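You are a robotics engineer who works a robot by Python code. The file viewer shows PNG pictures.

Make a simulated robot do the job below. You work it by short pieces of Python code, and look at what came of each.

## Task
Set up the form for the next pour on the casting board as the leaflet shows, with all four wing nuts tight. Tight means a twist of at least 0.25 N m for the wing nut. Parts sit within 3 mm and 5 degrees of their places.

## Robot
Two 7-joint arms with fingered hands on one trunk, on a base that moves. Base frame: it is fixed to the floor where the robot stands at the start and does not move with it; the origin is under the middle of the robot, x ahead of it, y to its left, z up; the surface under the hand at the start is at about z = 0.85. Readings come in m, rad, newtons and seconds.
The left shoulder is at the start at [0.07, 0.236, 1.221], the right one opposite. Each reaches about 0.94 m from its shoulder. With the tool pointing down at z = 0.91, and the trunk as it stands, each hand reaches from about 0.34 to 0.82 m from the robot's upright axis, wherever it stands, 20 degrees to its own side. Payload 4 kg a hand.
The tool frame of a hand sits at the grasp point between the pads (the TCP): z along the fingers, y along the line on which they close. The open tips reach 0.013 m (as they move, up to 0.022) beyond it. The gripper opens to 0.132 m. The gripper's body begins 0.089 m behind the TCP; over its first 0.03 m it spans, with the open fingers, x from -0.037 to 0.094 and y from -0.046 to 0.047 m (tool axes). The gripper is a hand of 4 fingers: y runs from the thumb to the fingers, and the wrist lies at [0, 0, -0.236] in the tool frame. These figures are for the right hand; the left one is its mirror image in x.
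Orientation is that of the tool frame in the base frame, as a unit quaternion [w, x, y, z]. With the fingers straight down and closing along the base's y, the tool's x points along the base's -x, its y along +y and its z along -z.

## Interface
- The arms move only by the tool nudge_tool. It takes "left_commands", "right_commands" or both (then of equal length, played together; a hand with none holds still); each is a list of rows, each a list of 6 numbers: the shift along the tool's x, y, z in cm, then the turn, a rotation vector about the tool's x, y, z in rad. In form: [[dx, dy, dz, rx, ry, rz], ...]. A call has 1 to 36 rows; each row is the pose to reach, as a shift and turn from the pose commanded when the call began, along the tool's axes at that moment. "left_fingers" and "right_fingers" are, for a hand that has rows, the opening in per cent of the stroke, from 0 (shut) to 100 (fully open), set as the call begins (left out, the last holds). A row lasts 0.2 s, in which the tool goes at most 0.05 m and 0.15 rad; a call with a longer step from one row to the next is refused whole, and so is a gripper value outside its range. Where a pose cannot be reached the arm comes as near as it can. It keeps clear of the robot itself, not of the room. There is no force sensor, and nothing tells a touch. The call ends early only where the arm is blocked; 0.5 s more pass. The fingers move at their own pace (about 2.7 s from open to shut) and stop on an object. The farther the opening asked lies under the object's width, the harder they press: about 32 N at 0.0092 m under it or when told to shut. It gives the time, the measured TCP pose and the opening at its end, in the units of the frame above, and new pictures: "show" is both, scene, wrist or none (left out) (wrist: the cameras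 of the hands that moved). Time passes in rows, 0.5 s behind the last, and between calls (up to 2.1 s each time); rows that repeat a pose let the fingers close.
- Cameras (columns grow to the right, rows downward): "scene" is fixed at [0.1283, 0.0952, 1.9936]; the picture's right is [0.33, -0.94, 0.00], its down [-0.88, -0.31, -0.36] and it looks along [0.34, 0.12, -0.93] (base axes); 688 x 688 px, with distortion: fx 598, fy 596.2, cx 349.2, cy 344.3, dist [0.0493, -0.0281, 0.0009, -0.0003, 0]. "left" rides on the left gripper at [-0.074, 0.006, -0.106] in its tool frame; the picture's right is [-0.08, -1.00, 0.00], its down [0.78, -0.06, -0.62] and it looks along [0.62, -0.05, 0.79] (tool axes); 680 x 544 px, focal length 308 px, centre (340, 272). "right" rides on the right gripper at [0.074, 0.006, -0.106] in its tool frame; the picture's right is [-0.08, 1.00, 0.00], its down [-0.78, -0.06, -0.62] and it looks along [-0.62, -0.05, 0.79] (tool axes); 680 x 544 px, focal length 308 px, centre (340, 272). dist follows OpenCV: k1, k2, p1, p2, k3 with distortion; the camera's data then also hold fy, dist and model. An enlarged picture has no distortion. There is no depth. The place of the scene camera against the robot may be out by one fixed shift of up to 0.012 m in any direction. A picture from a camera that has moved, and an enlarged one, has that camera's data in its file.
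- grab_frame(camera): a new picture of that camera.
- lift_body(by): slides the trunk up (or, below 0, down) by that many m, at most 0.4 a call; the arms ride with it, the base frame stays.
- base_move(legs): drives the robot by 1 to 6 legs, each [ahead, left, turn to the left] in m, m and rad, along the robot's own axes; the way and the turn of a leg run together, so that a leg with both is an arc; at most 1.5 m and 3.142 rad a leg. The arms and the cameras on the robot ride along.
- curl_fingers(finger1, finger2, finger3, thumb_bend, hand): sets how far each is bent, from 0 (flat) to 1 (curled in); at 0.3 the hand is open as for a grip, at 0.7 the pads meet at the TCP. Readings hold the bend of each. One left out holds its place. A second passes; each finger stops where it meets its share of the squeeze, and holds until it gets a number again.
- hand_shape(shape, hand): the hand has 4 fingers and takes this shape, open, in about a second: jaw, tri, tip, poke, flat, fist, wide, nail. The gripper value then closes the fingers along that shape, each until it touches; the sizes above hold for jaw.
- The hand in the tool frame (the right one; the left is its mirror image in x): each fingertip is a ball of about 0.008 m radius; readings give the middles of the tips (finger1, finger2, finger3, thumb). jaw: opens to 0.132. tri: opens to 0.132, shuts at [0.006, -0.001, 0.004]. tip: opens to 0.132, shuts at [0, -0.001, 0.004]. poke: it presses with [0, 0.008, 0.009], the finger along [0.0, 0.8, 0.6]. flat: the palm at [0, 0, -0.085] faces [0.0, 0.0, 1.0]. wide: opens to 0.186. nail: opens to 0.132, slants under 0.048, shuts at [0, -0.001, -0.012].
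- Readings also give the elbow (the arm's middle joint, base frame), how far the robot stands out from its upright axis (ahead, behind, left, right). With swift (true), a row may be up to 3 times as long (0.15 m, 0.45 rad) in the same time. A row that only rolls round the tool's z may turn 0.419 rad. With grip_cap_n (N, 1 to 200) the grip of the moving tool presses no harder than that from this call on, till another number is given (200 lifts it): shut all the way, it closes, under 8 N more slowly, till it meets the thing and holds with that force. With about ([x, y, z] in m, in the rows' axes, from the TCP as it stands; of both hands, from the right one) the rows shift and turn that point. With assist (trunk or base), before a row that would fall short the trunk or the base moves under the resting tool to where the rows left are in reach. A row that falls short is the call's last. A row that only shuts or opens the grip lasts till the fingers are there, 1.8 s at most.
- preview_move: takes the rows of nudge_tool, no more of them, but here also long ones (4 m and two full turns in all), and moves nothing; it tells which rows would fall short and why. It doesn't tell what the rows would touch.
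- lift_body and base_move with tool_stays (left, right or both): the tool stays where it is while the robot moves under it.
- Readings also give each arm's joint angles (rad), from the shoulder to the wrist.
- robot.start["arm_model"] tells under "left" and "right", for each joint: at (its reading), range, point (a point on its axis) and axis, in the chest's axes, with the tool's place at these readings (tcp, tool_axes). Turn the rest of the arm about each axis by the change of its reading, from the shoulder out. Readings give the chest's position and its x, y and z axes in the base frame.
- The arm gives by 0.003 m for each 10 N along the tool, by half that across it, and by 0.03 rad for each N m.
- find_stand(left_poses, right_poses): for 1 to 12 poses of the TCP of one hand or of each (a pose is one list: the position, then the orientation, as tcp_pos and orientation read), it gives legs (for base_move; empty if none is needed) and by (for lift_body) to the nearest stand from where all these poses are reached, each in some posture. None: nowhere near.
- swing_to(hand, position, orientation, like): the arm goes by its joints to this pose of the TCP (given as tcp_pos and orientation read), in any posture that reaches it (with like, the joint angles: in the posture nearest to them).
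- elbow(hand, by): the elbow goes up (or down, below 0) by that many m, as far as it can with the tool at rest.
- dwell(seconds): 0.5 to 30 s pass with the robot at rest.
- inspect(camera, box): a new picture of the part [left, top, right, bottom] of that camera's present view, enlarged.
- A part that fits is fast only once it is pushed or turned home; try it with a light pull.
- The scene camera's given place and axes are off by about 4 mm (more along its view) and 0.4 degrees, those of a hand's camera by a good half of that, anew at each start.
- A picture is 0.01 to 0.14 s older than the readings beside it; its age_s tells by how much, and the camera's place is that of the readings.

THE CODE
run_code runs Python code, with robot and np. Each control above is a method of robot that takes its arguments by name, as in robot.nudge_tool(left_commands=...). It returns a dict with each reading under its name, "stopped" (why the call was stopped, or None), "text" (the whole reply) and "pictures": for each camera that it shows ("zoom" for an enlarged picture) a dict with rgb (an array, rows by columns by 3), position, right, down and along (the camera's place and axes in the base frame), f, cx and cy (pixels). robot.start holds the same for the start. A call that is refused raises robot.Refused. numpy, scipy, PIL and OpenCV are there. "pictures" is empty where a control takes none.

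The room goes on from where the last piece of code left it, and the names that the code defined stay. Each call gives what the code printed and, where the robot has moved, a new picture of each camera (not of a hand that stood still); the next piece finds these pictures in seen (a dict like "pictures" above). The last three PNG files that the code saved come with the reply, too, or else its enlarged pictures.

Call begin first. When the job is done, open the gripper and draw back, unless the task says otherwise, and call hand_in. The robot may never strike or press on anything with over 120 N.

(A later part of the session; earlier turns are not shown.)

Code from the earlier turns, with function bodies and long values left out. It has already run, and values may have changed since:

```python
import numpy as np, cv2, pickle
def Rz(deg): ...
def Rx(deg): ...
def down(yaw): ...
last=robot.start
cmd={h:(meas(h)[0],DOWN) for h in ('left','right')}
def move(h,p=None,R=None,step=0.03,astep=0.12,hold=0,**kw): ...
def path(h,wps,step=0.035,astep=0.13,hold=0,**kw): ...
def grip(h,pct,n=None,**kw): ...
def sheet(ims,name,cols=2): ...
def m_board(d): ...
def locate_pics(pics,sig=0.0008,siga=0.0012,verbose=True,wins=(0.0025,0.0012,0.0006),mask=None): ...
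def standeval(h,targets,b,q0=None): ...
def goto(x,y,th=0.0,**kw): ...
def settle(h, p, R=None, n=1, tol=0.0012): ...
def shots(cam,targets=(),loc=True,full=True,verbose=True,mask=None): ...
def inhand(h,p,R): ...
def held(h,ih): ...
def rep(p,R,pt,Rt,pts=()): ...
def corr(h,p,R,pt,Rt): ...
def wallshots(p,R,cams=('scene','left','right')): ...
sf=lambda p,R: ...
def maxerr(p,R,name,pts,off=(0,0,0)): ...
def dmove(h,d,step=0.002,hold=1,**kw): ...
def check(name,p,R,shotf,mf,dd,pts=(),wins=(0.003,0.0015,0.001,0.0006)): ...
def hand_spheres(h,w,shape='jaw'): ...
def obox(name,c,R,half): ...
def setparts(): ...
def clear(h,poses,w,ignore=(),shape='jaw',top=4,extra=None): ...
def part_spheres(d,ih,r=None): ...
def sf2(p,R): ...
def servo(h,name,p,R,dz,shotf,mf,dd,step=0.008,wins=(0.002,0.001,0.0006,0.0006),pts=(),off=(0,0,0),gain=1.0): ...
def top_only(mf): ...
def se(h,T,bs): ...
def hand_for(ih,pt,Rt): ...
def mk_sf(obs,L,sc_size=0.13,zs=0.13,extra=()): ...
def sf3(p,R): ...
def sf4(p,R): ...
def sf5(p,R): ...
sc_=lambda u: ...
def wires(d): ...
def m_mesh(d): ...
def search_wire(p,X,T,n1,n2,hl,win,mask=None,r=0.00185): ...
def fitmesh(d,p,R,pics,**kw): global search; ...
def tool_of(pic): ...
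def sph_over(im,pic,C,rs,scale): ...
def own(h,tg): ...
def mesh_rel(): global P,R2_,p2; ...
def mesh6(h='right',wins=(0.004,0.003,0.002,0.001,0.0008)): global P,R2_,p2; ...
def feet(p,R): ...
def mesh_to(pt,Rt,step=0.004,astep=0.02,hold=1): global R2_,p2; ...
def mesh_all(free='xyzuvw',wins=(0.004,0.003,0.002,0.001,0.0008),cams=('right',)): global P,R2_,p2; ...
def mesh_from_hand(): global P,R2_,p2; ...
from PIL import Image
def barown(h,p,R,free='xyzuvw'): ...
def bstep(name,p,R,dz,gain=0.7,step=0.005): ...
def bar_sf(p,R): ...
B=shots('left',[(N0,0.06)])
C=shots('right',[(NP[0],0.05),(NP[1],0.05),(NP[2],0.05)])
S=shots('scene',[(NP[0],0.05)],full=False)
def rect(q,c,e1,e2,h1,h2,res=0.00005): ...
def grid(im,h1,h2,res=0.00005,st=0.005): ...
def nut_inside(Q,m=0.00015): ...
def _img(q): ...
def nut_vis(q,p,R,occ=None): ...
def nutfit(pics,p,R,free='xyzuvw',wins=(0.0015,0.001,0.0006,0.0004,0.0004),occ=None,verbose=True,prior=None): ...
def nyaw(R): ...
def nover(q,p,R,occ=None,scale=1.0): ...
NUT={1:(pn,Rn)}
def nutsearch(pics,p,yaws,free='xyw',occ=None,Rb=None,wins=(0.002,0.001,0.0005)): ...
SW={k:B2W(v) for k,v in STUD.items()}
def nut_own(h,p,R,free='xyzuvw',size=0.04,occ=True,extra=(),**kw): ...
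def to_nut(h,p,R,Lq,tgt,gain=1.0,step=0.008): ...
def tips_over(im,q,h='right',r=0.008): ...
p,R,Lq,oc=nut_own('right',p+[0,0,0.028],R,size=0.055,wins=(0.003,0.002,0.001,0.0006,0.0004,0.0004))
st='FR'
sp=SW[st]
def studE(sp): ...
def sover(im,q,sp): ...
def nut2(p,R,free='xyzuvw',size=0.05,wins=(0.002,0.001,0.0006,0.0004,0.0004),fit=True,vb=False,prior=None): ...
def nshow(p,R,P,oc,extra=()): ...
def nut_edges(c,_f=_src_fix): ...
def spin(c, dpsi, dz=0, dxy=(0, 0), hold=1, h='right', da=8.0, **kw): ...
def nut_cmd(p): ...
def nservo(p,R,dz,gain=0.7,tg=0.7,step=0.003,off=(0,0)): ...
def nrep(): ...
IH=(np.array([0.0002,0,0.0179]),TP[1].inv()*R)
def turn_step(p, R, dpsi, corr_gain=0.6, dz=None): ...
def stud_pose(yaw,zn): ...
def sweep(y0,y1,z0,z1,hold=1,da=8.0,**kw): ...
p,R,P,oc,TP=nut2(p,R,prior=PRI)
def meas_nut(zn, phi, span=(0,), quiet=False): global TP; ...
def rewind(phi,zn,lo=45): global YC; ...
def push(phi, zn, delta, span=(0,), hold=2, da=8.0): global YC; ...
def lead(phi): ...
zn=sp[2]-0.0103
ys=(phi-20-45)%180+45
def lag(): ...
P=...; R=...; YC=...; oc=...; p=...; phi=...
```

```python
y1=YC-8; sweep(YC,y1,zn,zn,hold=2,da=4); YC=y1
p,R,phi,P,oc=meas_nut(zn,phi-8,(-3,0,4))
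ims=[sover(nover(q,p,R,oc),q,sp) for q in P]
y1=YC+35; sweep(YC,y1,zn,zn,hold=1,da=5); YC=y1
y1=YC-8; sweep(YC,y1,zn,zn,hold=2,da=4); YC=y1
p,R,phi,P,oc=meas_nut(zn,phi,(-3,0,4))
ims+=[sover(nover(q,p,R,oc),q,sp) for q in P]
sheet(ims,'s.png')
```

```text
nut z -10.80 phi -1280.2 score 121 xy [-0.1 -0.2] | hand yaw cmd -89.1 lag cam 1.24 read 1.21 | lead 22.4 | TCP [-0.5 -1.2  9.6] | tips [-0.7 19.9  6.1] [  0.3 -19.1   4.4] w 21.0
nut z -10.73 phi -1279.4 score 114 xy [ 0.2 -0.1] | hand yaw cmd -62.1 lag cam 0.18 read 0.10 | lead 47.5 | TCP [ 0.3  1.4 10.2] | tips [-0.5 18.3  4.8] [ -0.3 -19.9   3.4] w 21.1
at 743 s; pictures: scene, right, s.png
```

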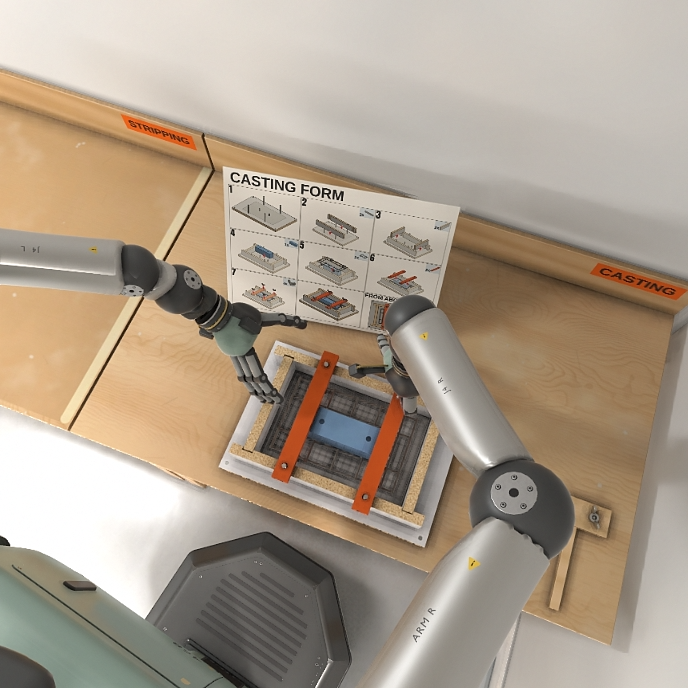

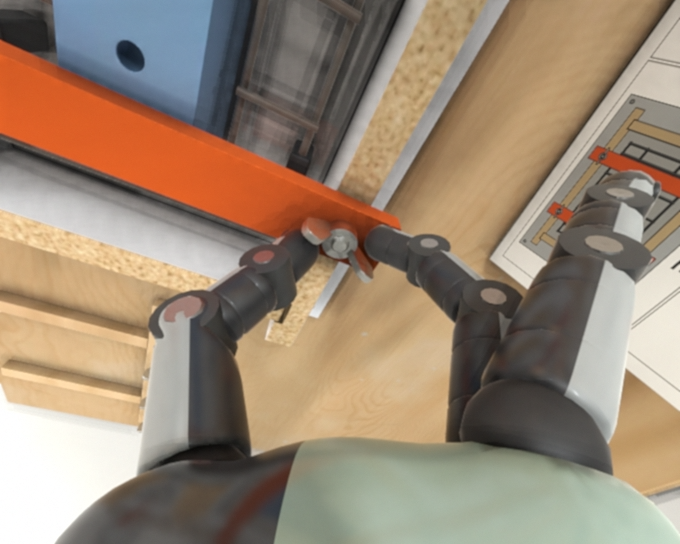

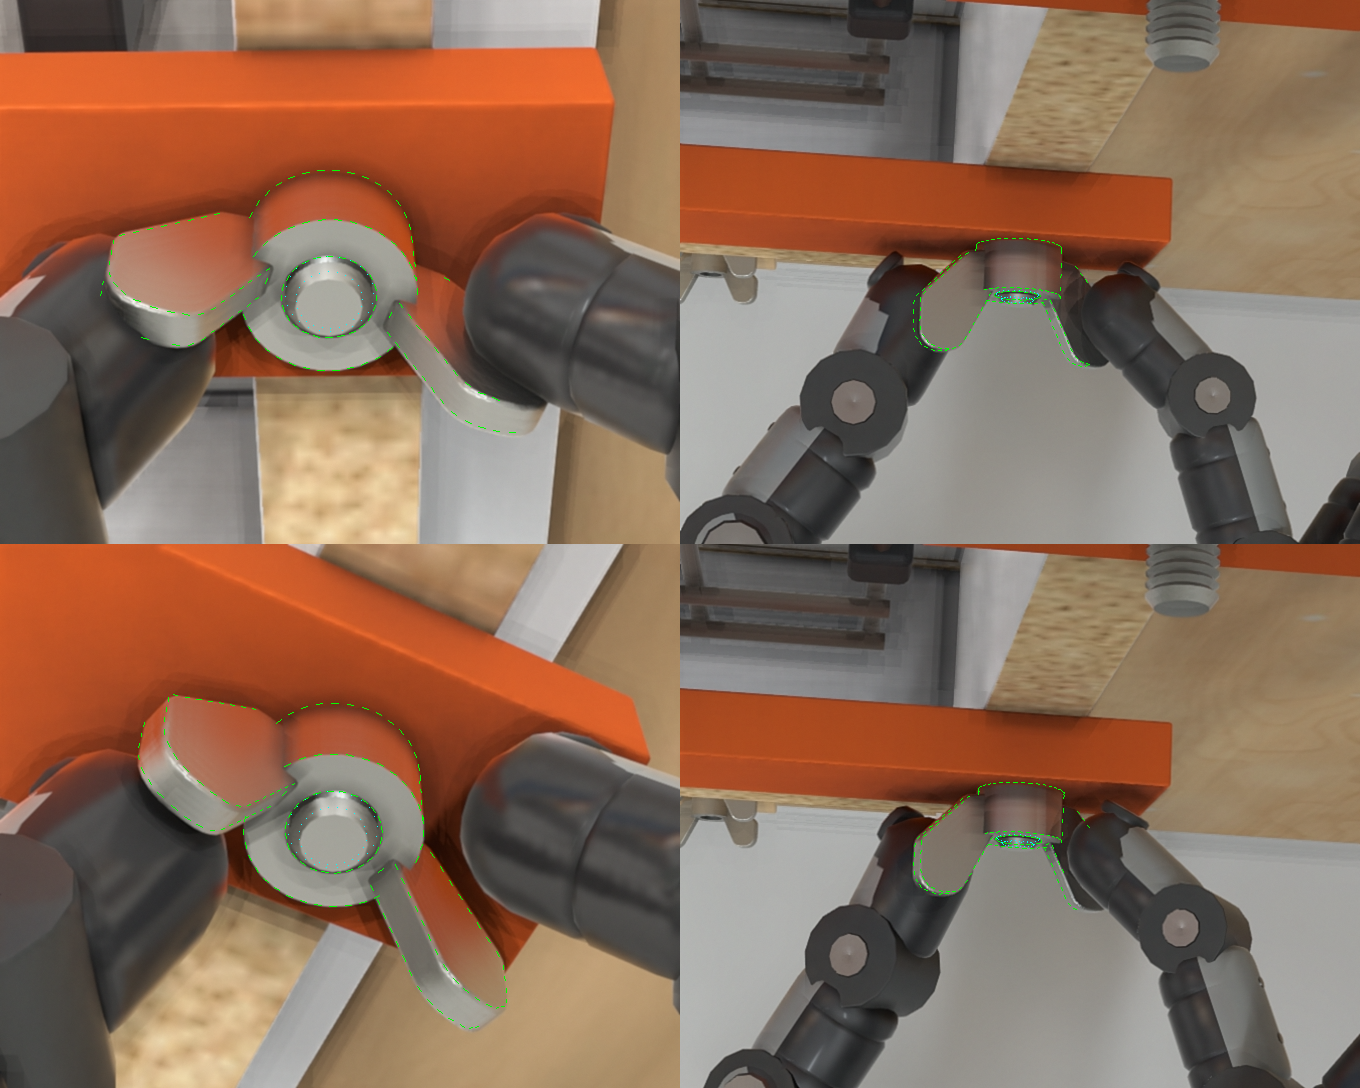

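```python
DONE={'FR':(phi,p[2]-sp[2])}
def leave():
    global YC
    grip('right',38,4,grip_cap_n=20)
    move('right',cmd['right'][0]+[0,0,0.06],step=0.012,verbose=False)
    spin(cmd['right'][0],90-YC); YC=90
def approach(n):
    global p,R,Lq,oc
    pn,Rn=NUT[n]; yg=nyaw(Rn)+90
    c0=cmd['right'][0]
    path('right',[(np.array([pn[0],pn[1],max(c0[2],0.99)]),down(yg)),(pn+[-0.001,0.001,0.056],down(yg))],step=0.03,hold=2)
    print(last['right_elbow'])
    p,R,Lq,oc=nut_own('right',pn,Rn,'xyw',wins=(0.004,0.003,0.002,0.001,0.0005))
    p,R,Lq,oc=nut_own('right',p,R,'xyzw')
    sheet([tips_over(nover(Lq[1],p,R,oc),Lq[1]),Image.fromarray(Lq[0]['rgb'])],'s.png')
leave()
approach(2)
```

```text
right at [0.4554 0.1163 0.9523] err mm [-0.  -0.2 -0.3] deg [-0.16 -0.04  0.36] w 0.0505
right at [ 0.3725 -0.1515  0.9132] err mm [ 2.  -0.6 -2.2] deg [ 0.    0.   -0.03] w 0.0505
[0.1217, -0.1981, 1.3729]
nut [ 0.371  -0.1522  0.8594] tilt [0. 0.] yaw -6.9 [(118, 161)] score 84.1 sd [0.03 0.03 0.16]
  in tool mm [ 2.5  1.9 54.7] axis [-0.1 -0.1] wing [-0.6  0.1]
nut [ 0.3711 -0.1517  0.8584] tilt [0. 0.] yaw -7.0 [(105, 161)] score 81.1 sd [0.05 0.18 0.38 0.2 ]
  in tool mm [ 2.   1.8 55.6] axis [-0.1 -0.1] wing [-0.6  0.1]
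at 755 s; pictures: scene, right, s.png
```

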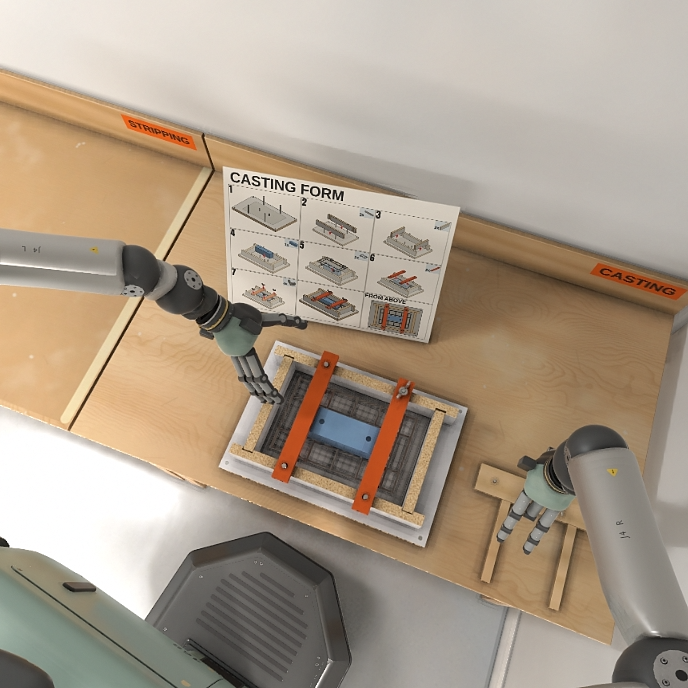

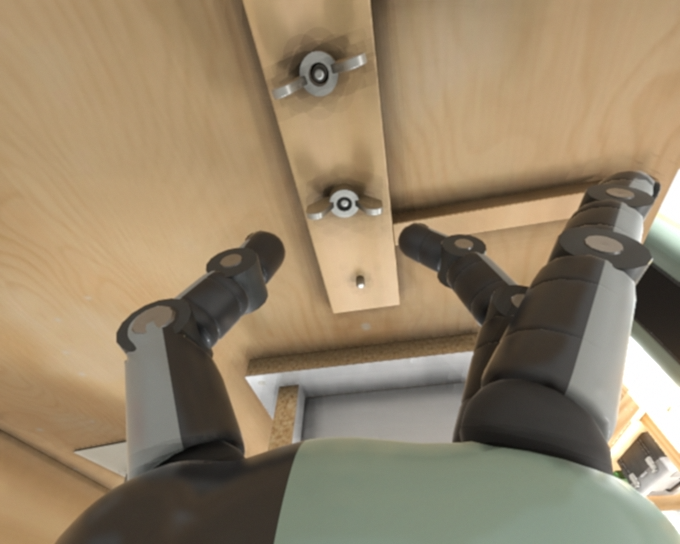

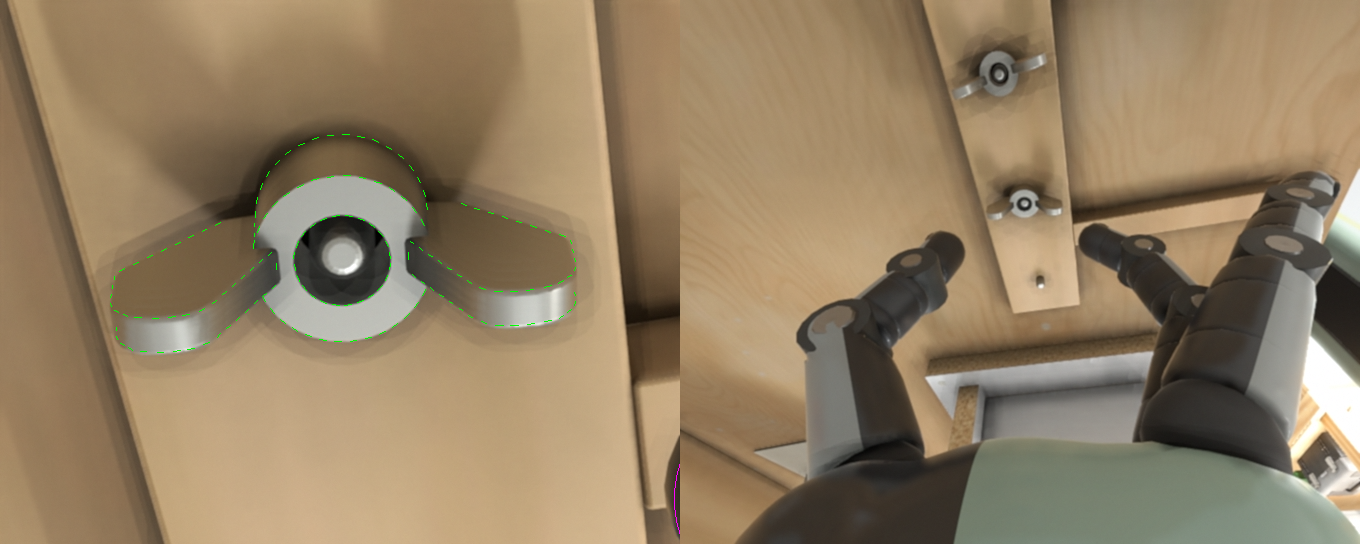

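```python
a=Image.fromarray(C[0]['rgb']).crop((360,140,640,240)).resize((1400,500),Image.BICUBIC)
b=Image.fromarray(S[0]['rgb']).crop((300,400,500,688)).resize((600,864),Image.BICUBIC)
c=Image.fromarray(B[1]['rgb']).crop((0,0,340,200)).resize((680,400),Image.BICUBIC)
a.save('g1.png'); b.save('g2.png'); c.save('g3.png')
```

```text
at 755 s; pictures: g1.png, g2.png, g3.png
```

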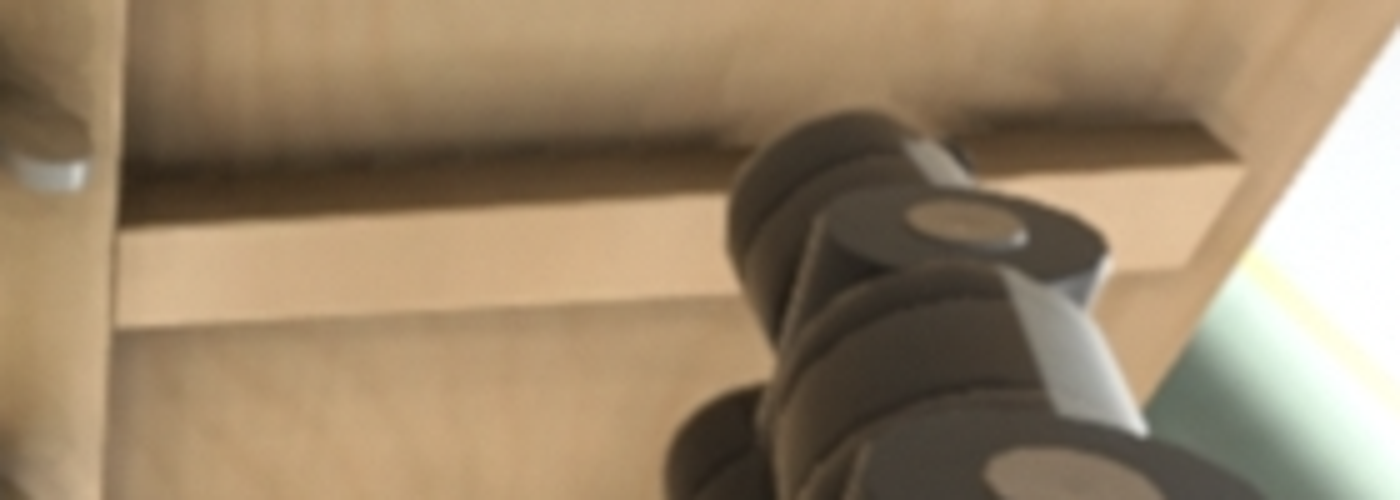

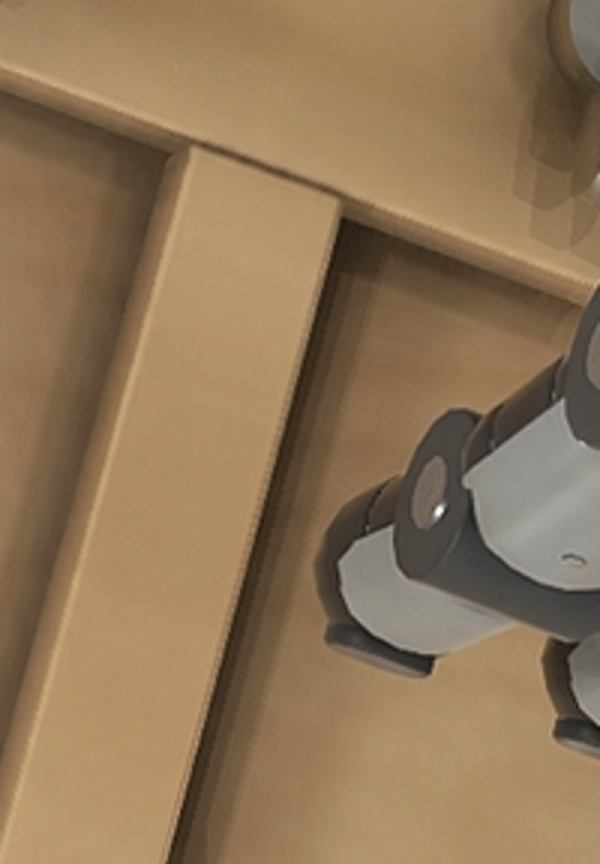

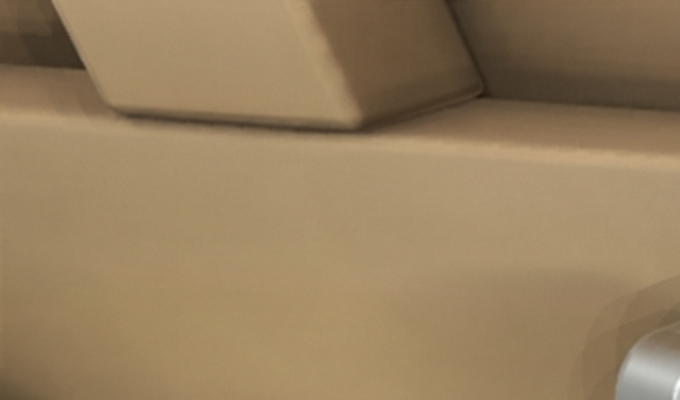

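```python
def descend():
    global p,R,Lq,oc
    to_nut('right',p,R,Lq,[0,-0.0003,0.034])
    p,R,Lq,oc=nut_own('right',p,R,'xyzw',wins=(0.003,0.002,0.001,0.0005,0.0004))
    to_nut('right',p,R,Lq,[0,-0.0003,0.0197],0.7,0.005)
    p,R,Lq,oc=nut_own('right',p,R,'xyzw',wins=(0.003,0.002,0.001,0.0005,0.0004))
    for k in range(2):
        tp,tR=tool_of(Lq[0]); e=tR.inv().apply(p-tp)-[0,-0.0003,0.0197]
        if abs(e[0])<0.0008 and abs(e[1])<0.001 and abs(e[2])<0.0015: return True
        to_nut('right',p,R,Lq,[0,-0.0003,0.0197],0.7,0.002)
        p,R,Lq,oc=nut_own('right',p,R,'xyzw',wins=(0.003,0.002,0.001,0.0005,0.0004))
    tp,tR=tool_of(Lq[0]); e=tR.inv().apply(p-tp)-[0,-0.0003,0.0197]
    return abs(e[0])<0.001 and abs(e[1])<0.0012 and abs(e[2])<0.002
def pinch_lift():
    global p,R,Lq,oc,IH
    grip('right',0,10,grip_cap_n=7)
    p,R,Lq,oc=nut_own('right',p,R,size=0.055,wins=(0.002,0.001,0.0006,0.0004,0.0004))
    if not 0.034<last['right_gripper_width']<0.041: print('bad width'); return False
    dmove('right',[0,0,0.028],step=0.004,hold=2)
    p,R,Lq,oc=nut_own('right',p+[0,0,0.028],R,size=0.055,wins=(0.003,0.002,0.001,0.0006,0.0004,0.0004))
    tp,tR=tool_of(Lq[0]); IH=(tR.inv().apply(p-tp),tR.inv()*R)
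    return True
if descend(): pinch_lift()
sheet([tips_over(nover(Lq[1],p,R,oc),Lq[1]),Image.fromarray(Lq[0]['rgb'])],'s.png')
```

```text
nut [ 0.371  -0.1518  0.8582] tilt [0. 0.] yaw -7.0 [(113, 160)] score 84.4 sd [0.05 0.19 0.35 0.2 ]
  in tool mm [ 1.  -0.8 34.2] axis [-0.1 -0.1] wing [-0.5  0.1]
nut [ 0.3701 -0.1514  0.8588] tilt [0. 0.] yaw -7.0 [(112, 160)] score 81.9 sd [0.05 0.19 0.31 0.22]
  in tool mm [-0.  -1.4 19. ] axis [-0.2 -0.1] wing [-0.5  0.1]
nut [ 0.3708 -0.152   0.8582] tilt [0. 0.] yaw -7.0 [(114, 160)] score 83.6 sd [0.05 0.2  0.32 0.22]
  in tool mm [-0.8 -1.2 19.2] axis [-0.1 -0.1] wing [-0.6  0.1]
right at [ 0.3686 -0.1537  0.8781] err mm [-0.6 -0.3 -1.9] deg [ 0.    0.   -0.12] w 0.0349
nut [ 0.3693 -0.1525  0.8594] tilt [1.1 2.2] yaw -7.5 [(108, 154)] score 83.5 sd [0.04 0.18 0.28 0.32 0.43 0.36]
  in tool mm [ 0.1  0.6 17.7] axis [-2.3 -0.9] wing [0.  0.9]
right at [ 0.3692 -0.1536  0.9072] err mm [-0.  -0.2 -0.8] deg [ 0.    0.   -0.12] w 0.0344
nut [ 0.3697 -0.1538  0.8904] tilt [1.3 1.2] yaw -7.2 [(107, 155)] score 81.5 sd [0.05 0.18 0.28 0.31 0.43 0.34]
  in tool mm [-0.1  0.8 17.5] axis [-1.5 -1.2] wing [-0.3  1.2]
at 763 s; pictures: scene, right, s.png
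```

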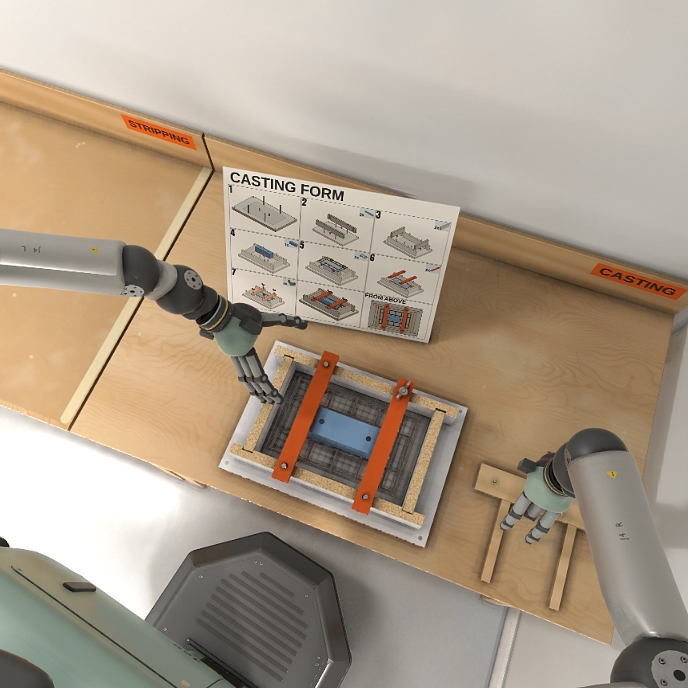

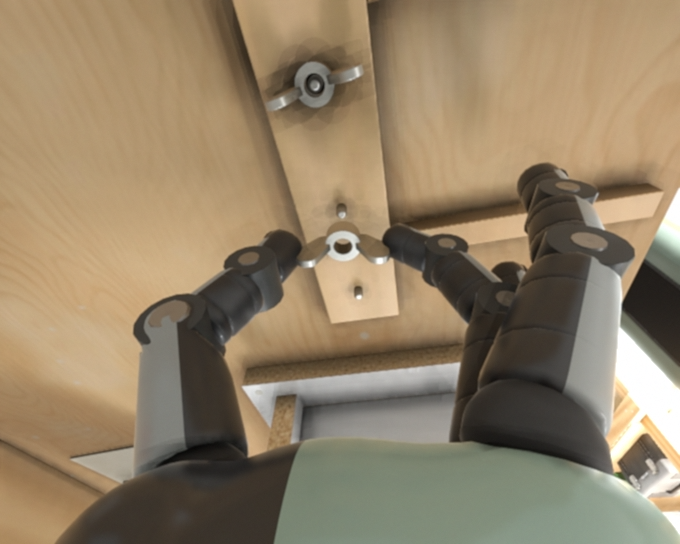

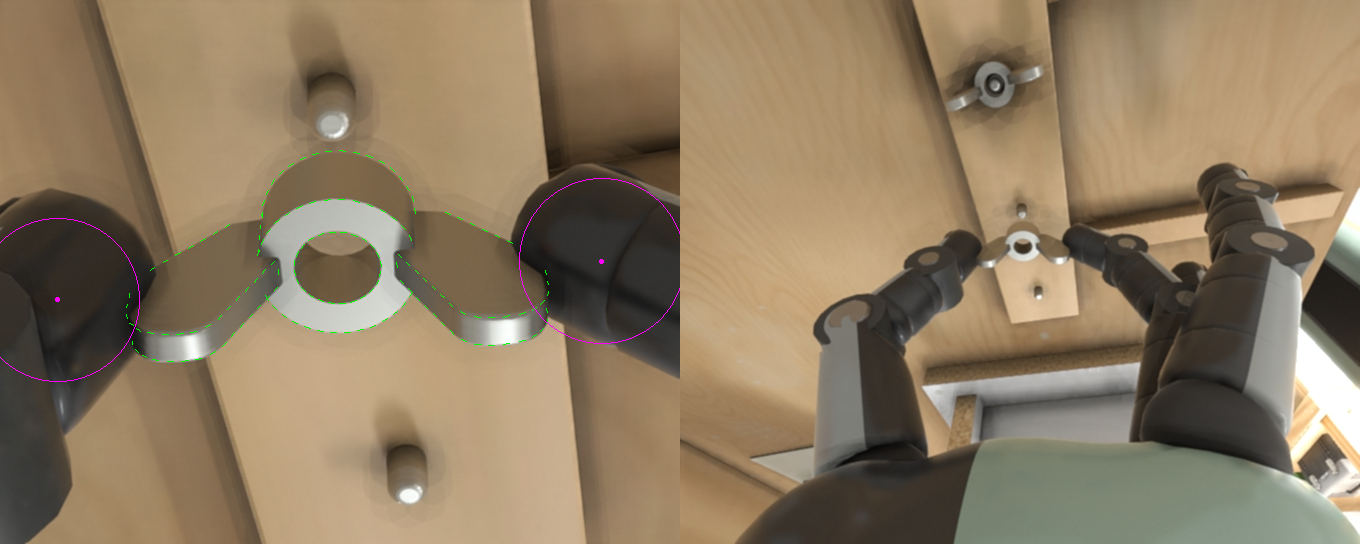

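```python
def bring(name,y0=220):
    global st,sp,p,R,P,oc,TP,IH,YC
    st=name; sp=SW[st]
    c0=cmd['right'][0]
    path('right',[(np.array([c0[0],c0[1],1.0]),cmd['right'][1]),(np.array([sp[0],sp[1],1.0]),down(90)),(sp+[-0.001,0,0.018+0.016],down(90))],step=0.025,hold=2)
    p,R=cmd['right'][0]+cmd['right'][1].apply(IH[0]),cmd['right'][1]*IH[1]
    p,R,P,oc,TP=nut2(p,R,size=0.06,wins=(0.004,0.003,0.002,0.001,0.0006,0.0004),vb=True)
    IH=(TP[1].inv().apply(p-TP[0]),TP[1].inv()*R)
    ims=[sover(nover(q,p,R,oc),q,sp) for q in P]
    p,R=nservo(p,R,0.010,1.0,0.8)
    spin(nut_cmd(p),y0-90); R=Rz(y0-90)*R; YC=y0
    print(last["right joints allow a turn about the tool's z of"],last['right_joint angles'],last['right_elbow'])
    p,R,P,oc,TP=nut2(p,R,size=0.06,wins=(0.004,0.003,0.002,0.001,0.0006,0.0004),vb=True)
    p,R=nservo(p,R,0.004,0.85,0.6)
    p,R,P,oc,TP=nut2(p,R); nrep()
    sheet(ims+[sover(nover(q,p,R,oc),q,sp) for q in P],'s.png')
move('left',[0.43,0.485,0.99],Rx(-20)*down(90),hold=0)
bring('FL')
```

```text
left at [0.429  0.4851 0.9894] err mm [-1.   0.1 -0.6] deg [-0.12 -0.24  0.04] w 0.1315
right at [0.4584 0.2665 0.975 ] err mm [ 0.8  0.7 -1.6] deg [ 0.08 -0.24  0.  ] w 0.0346
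loc right [ 0.79 -0.57  0.54] [ 0.008 -0.006 -0.014] inl 63 95 sd [0.17 0.22 0.18]
loc left [ 0.16 -0.23 -0.29] [0.057 0.005 0.007] inl 124 216 sd [0.23 0.24 0.29]
nut [0.4585 0.2677 0.9576] tilt [1.2 0.7] yaw -0.3 [(99, 154), (68, 156)] score 127.9 sd [0.03 0.03 0.02 0.22 0.19 0.24]
  vs stud mm [-0.1   1.99 15.05]  in tool [-0.6  0.9 18. ] axis [-0.9 -1.4] hand yaw -270.0
[5.934, -0.524] [1.751, -0.202, -2.258, 1.122, -0.963, 0.475, -2.637] [0.25, 0.0951, 1.4084]
loc right [1.15 0.25 0.13] [-0.035  0.036 -0.057] inl 93 170 sd [0.15 0.28 0.2 ]
loc left [ 0.04 -0.42 -0.18] [ 0.026 -0.03  -0.006] inl 120 215 sd [0.23 0.2  0.3 ]
nut [0.4568 0.2653 0.9539] tilt [-1.1 -0.6] yaw 130.1 [(98, 155), (51, 114)] score 113.6 sd [0.03 0.04 0.04 0.24 0.24 0.21]
  vs stud mm [-1.86 -0.47 11.3 ]  in tool [ 0.2  1.  17. ] axis [-2.  -1.4] hand yaw -140.0
nut [0.4592 0.2655 0.9468] tilt [-0.9 -0.3] yaw 130.2 [(100, 145), (45, 114)] score 111.0 sd [0.03 0.04 0.04 0.24 0.24 0.22]
  vs stud mm [ 0.54 -0.29  4.16]  in tool [ 0.4  1.1 16.7] axis [-2.2 -1.6] hand yaw -140.0
  TCP [ 0.12  0.25 20.91] cmd [ 0.15  0.04 21.65] [-0.0002, 0.0248, 0.005] [-0.0001, -0.026, 0.004]
at 776 s; pictures: scene, right, left, s.png
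```

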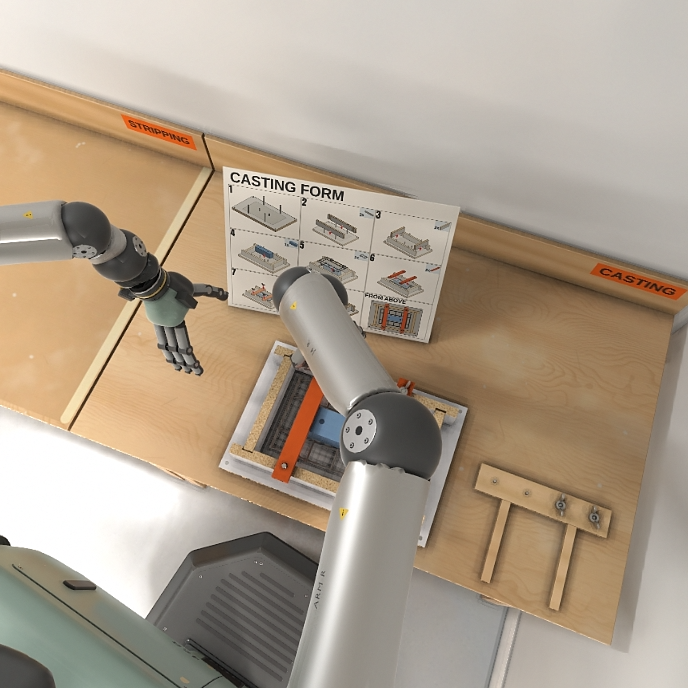

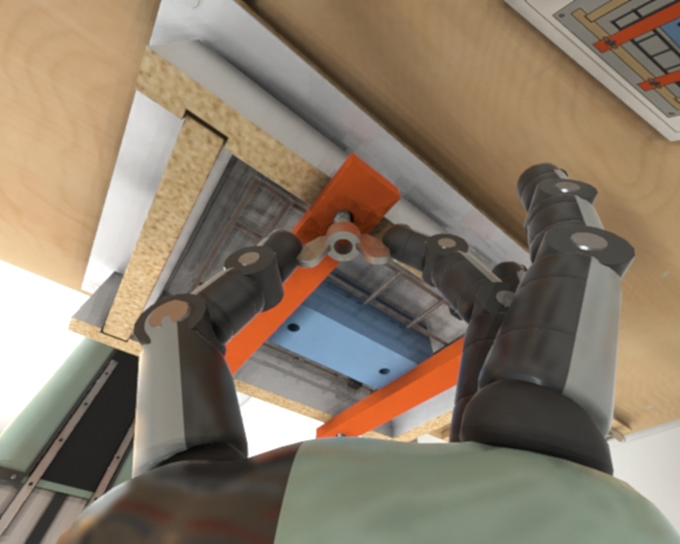

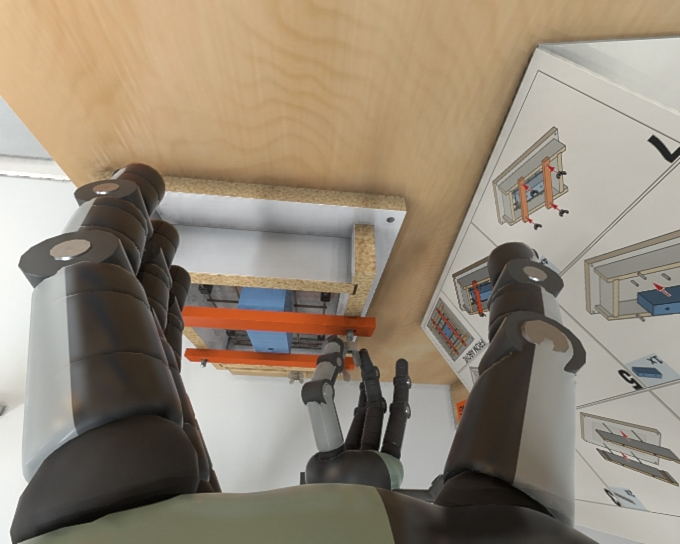

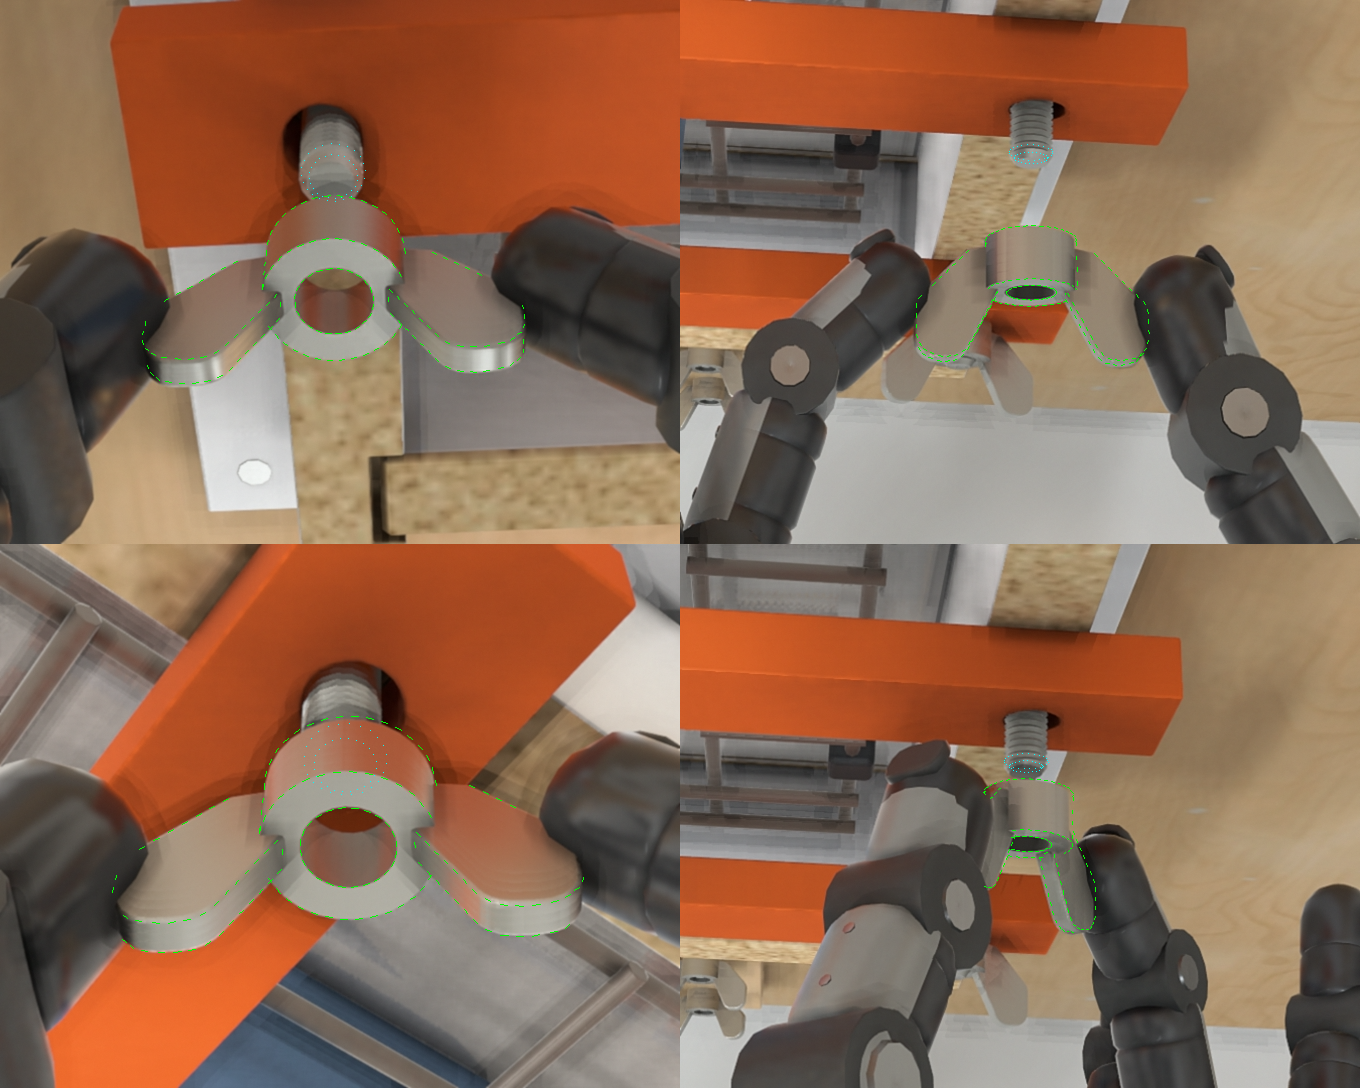

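```python
def insert():
    global p,R,P,oc,TP,IH
    for k in range(5):
        p,R=nservo(p,R,0.0019,0.5,0.4,step=0.002)
        p,R,P,oc,TP=nut2(p,R)
        if np.hypot(*(p-sp)[:2])<0.0006: break
    else:
        print('not centred'); return False
    for k in range(9):
        z0=(p-sp)[2]; dz=max(z0-0.0014,-0.0062)
        p,R=nservo(p,R,dz,0.35,0.0,step=0.001)
        p,R,P,oc,TP=nut2(p+[0,0,0.0003],R)
        z1=(p-sp)[2]; tilt=np.degrees(np.hypot(*R.apply([0,0,1])[:2]))
        if tilt>4 or np.hypot(*(p-sp)[:2])>0.0012: print('check'); nrep(); return False
        if z1<-0.0051 and z0-z1<0.0005: nrep(); return True
        if z1>-0.0051 and z0-z1<0.0002: print('stalled early'); nrep(); return False
    nrep(); return False
ok=insert(); print(ok)
nshow(p,R,P,oc)
```

```text
nut [0.4584 0.2659 0.9451] tilt [-0.3 -0.4] yaw 130.0 [(100, 144), (51, 113)] score 123.5 sd [0.03 0.04 0.04 0.23 0.25 0.23]
  vs stud mm [-0.22  0.17  2.45]  in tool [ 0.2  1.  17. ] axis [-1.8 -1.2] hand yaw -140.0
nut [0.4584 0.266  0.9436] tilt [-0.7 -0.4] yaw 129.9 [(100, 144), (47, 113)] score 113.8 sd [0.03 0.04 0.04 0.23 0.27 0.26]
  vs stud mm [-0.19  0.26  1.01]  in tool [ 0.3  1.  16.8] axis [-2.1 -1.5] hand yaw -140.1
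nut [0.4589 0.2669 0.942 ] tilt [-0.9 -0.1] yaw 130.4 [(98, 146), (33, 114)] score 100.7 sd [0.04 0.04 0.05 0.27 0.31 0.28]
  vs stud mm [ 0.23  1.16 -0.55]  in tool [ 0.4  1.1 16.7] axis [-2.1 -1.8] hand yaw -140.0
nut [0.459  0.266  0.9411] tilt [-1.  -0.1] yaw 130.4 [(102, 146), (34, 114)] score 106.7 sd [0.03 0.04 0.04 0.23 0.25 0.22]
  vs stud mm [ 0.33  0.3  -1.47]  in tool [ 0.4  1.1 16.6] axis [-2.1 -1.9] hand yaw -140.0
nut [0.4592 0.2663 0.9389] tilt [-2.1 -0.8] yaw 130.4 [(102, 147), (34, 115)] score 104.6 sd [0.04 0.04 0.05 0.26 0.29 0.27]
  vs stud mm [ 0.62  0.54 -3.71]  in tool [ 0.8  1.1 16.6] axis [-3.5 -2. ] hand yaw -140.0
nut [0.4592 0.2666 0.9377] tilt [-1.2 -0.6] yaw 130.4 [(107, 152), (35, 116)] score 105.3 sd [0.04 0.04 0.05 0.25 0.27 0.25]
  vs stud mm [ 0.54  0.89 -4.86]  in tool [ 0.8  1.2 16.7] axis [-2.7 -1.6] hand yaw -140.0
nut [0.4592 0.2665 0.9377] tilt [-1.1 -0.6] yaw 130.3 [(103, 148), (24, 112)] score 98.1 sd [0.04 0.04 0.05 0.27 0.29 0.27]
  vs stud mm [ 0.59  0.73 -4.95]  in tool [ 0.8  1.  15.9] axis [-2.6 -1.7] hand yaw -140.0
stalled early
  TCP [-0.11  0.93 10.94] cmd [-0.46 -0.94 11.05] [-0.0003, 0.0248, 0.0056] [-0.0001, -0.026, 0.004]
False
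at 782 s; pictures: scene, right, s.png
```

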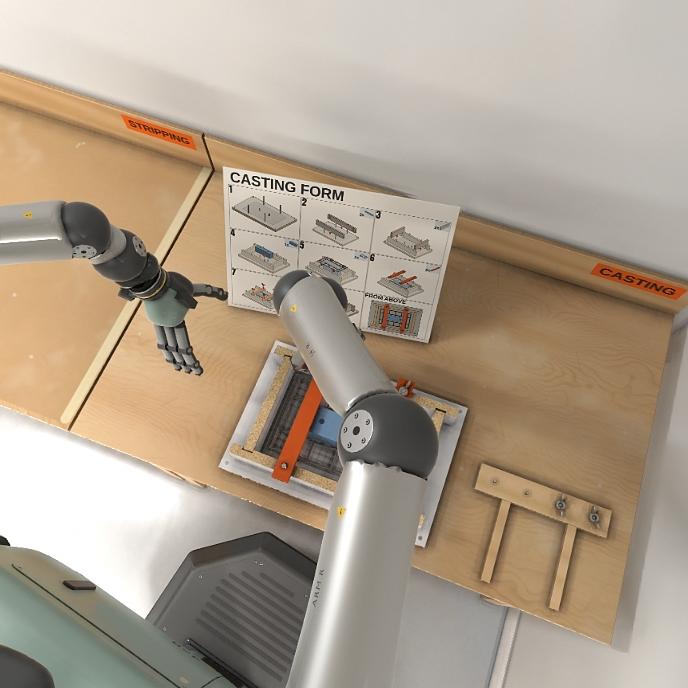

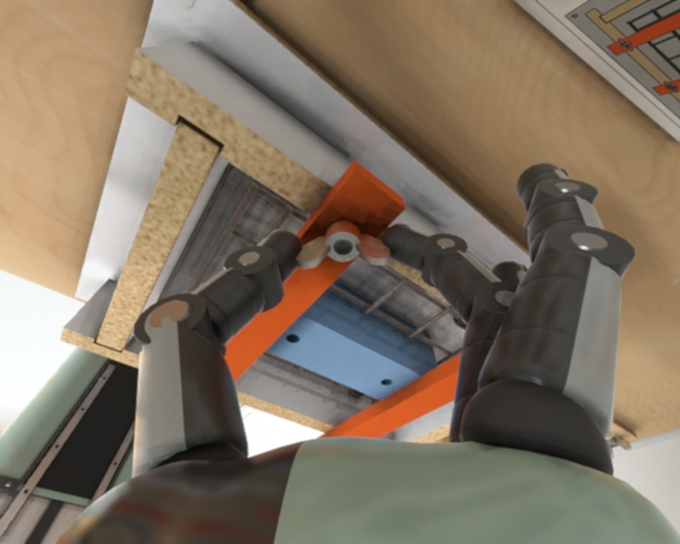

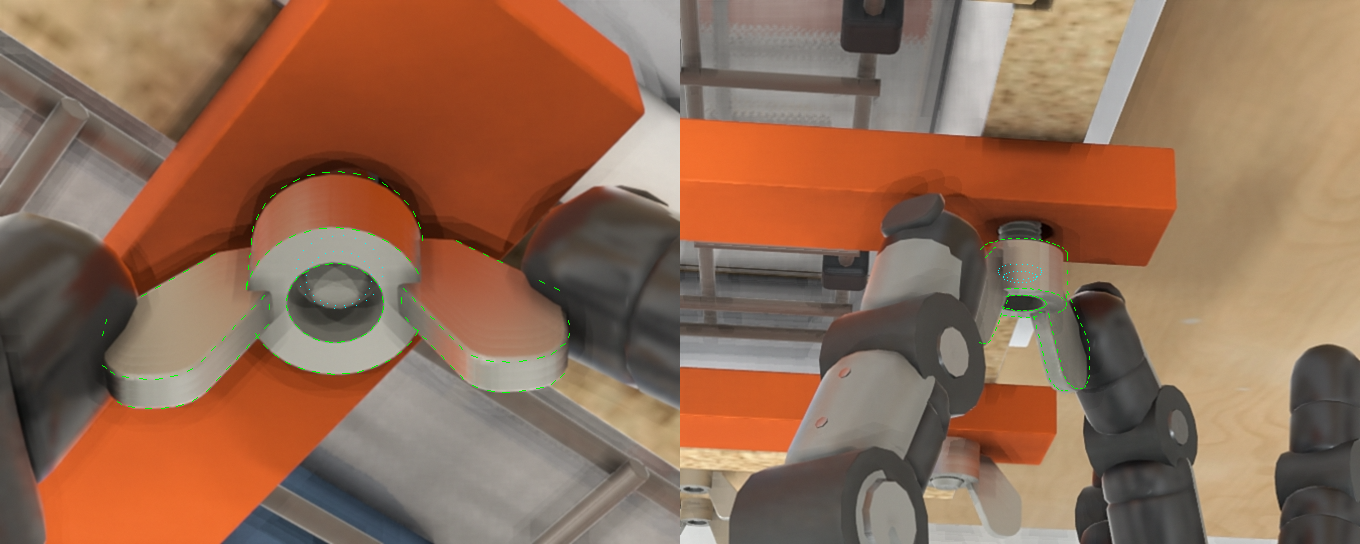

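```python
def start_thread(n=5):
    global p,R,P,oc,TP,IH,YC,phi
    ih0=TP[1].inv().apply(np.array([sp[0],sp[1],p[2]])-TP[0])
    IH=(np.array([0.3*ih0[0]+0.0002,0.5*ih0[1]+0.5*IH[0][1],ih0[2]]),TP[1].inv()*R)
    phi=nyaw(R)
    for k in range(n):
        p,R=turn_step(p,R,-45); YC-=45
        p,R,phi,P,oc=meas_nut(p[2],phi-45,(0,8))
        ld=(lead(phi)+90)%180-90
        if abs(ld)>10: print('slipping in pinch',ld); break
start_thread(5)
nshow(p,R,P,oc)
```

```text
nut z -5.28 phi 86.4 score 93 xy [0.3 0.4] | hand yaw cmd 175.0 lag cam -0.14 read -0.03 | lead 178.5 | TCP [ 0.3  0.6 10.2] | tips [-0.3 23.4  5.2] [  0.2 -27.3   3.6] w 33.3
nut z -5.58 phi 51.3 score 94 xy [0.2 0.1] | hand yaw cmd 130.0 lag cam -0.23 read -0.30 | lead 168.5 | TCP [ 1.1 -1.5 10.2] | tips [ 0.3 15.3  3.1] [  0.1 -16.8   2.1] w 21.9
slipping in pinch -11.525313249006672
at 786 s; pictures: scene, right, s.png
```

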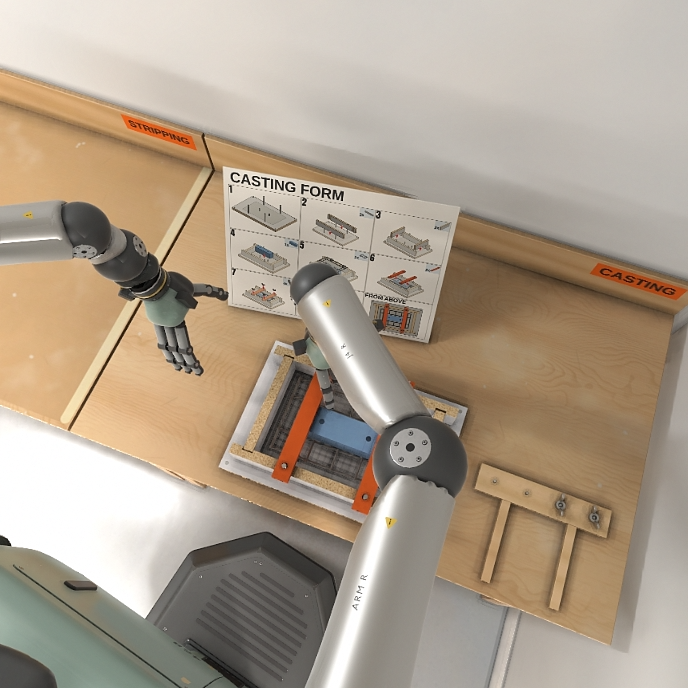

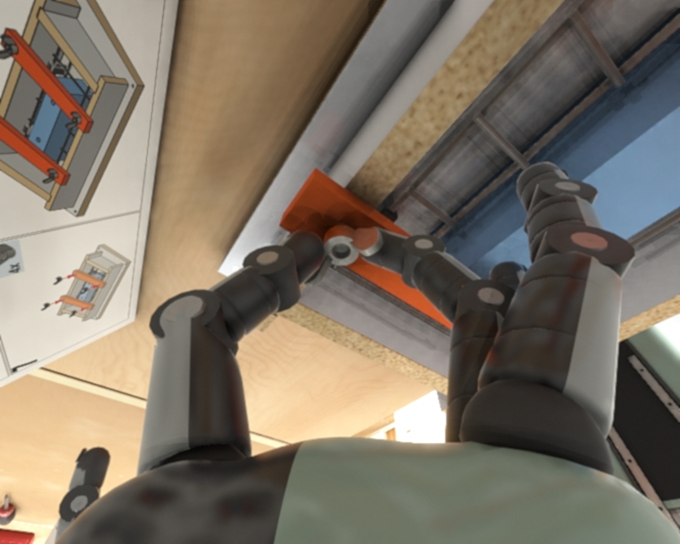

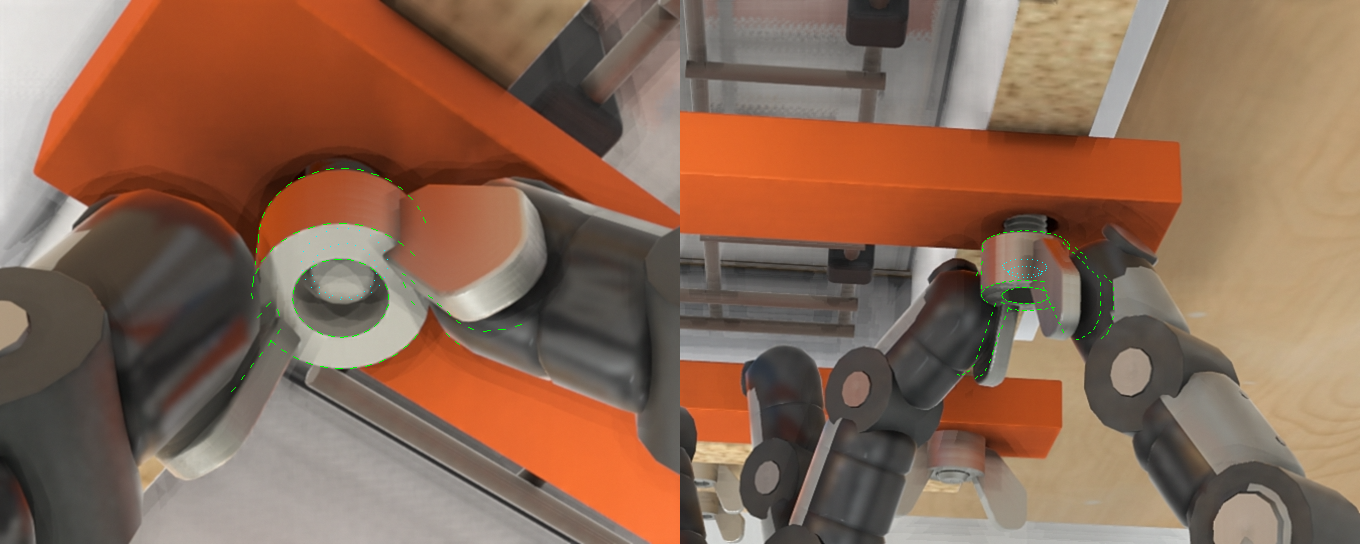

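```python
grip('right',41,5,grip_cap_n=40)
zn=sp[2]-0.0056
move('right',*stud_pose(YC,zn),step=0.002,hold=2,verbose=False)
p,R,phi,P,oc=meas_nut(zn,75,(-20,-10,0,10,20))
ims=[sover(nover(q,p,R,oc),q,sp) for q in P]
ys=(phi-20-60)%180+60; print('ys',ys)
if ys>222: ys=max(222,ys-22)
sweep(YC,ys,zn,zn,hold=2); YC=ys
p,R,phi,P,oc=meas_nut(zn,phi)
ims+=[sover(nover(q,p,R,oc),q,sp) for q in P]
sheet(ims,'s.png')
```

```text
right at [0.458  0.2644 0.954 ] err mm [-1.1  0.3  0.7] deg [-0.05  0.01 -0.05] w 0.0534
nut z -5.58 phi 74.2 score 156 xy [ 0.1 -0.2] | hand yaw cmd 130.0 lag cam 0.00 read 0.10 | lead 145.8 | TCP [-1.8  1.  14.7] | tips [-0.3 35.3  5.1] [ -0.1 -35.7   3.3] w 53.4
ys 234.2379986949434
nut z -5.10 phi 74.0 score 145 xy [0.2 0.6] | hand yaw cmd -138.0 lag cam 0.20 read 0.31 | lead 58.2 | TCP [-1.1 -0.3 14.3] | tips [-0.3 35.3  5.1] [ -0.1 -35.7   3.3] w 53.6
at 792 s; pictures: scene, right, s.png
```

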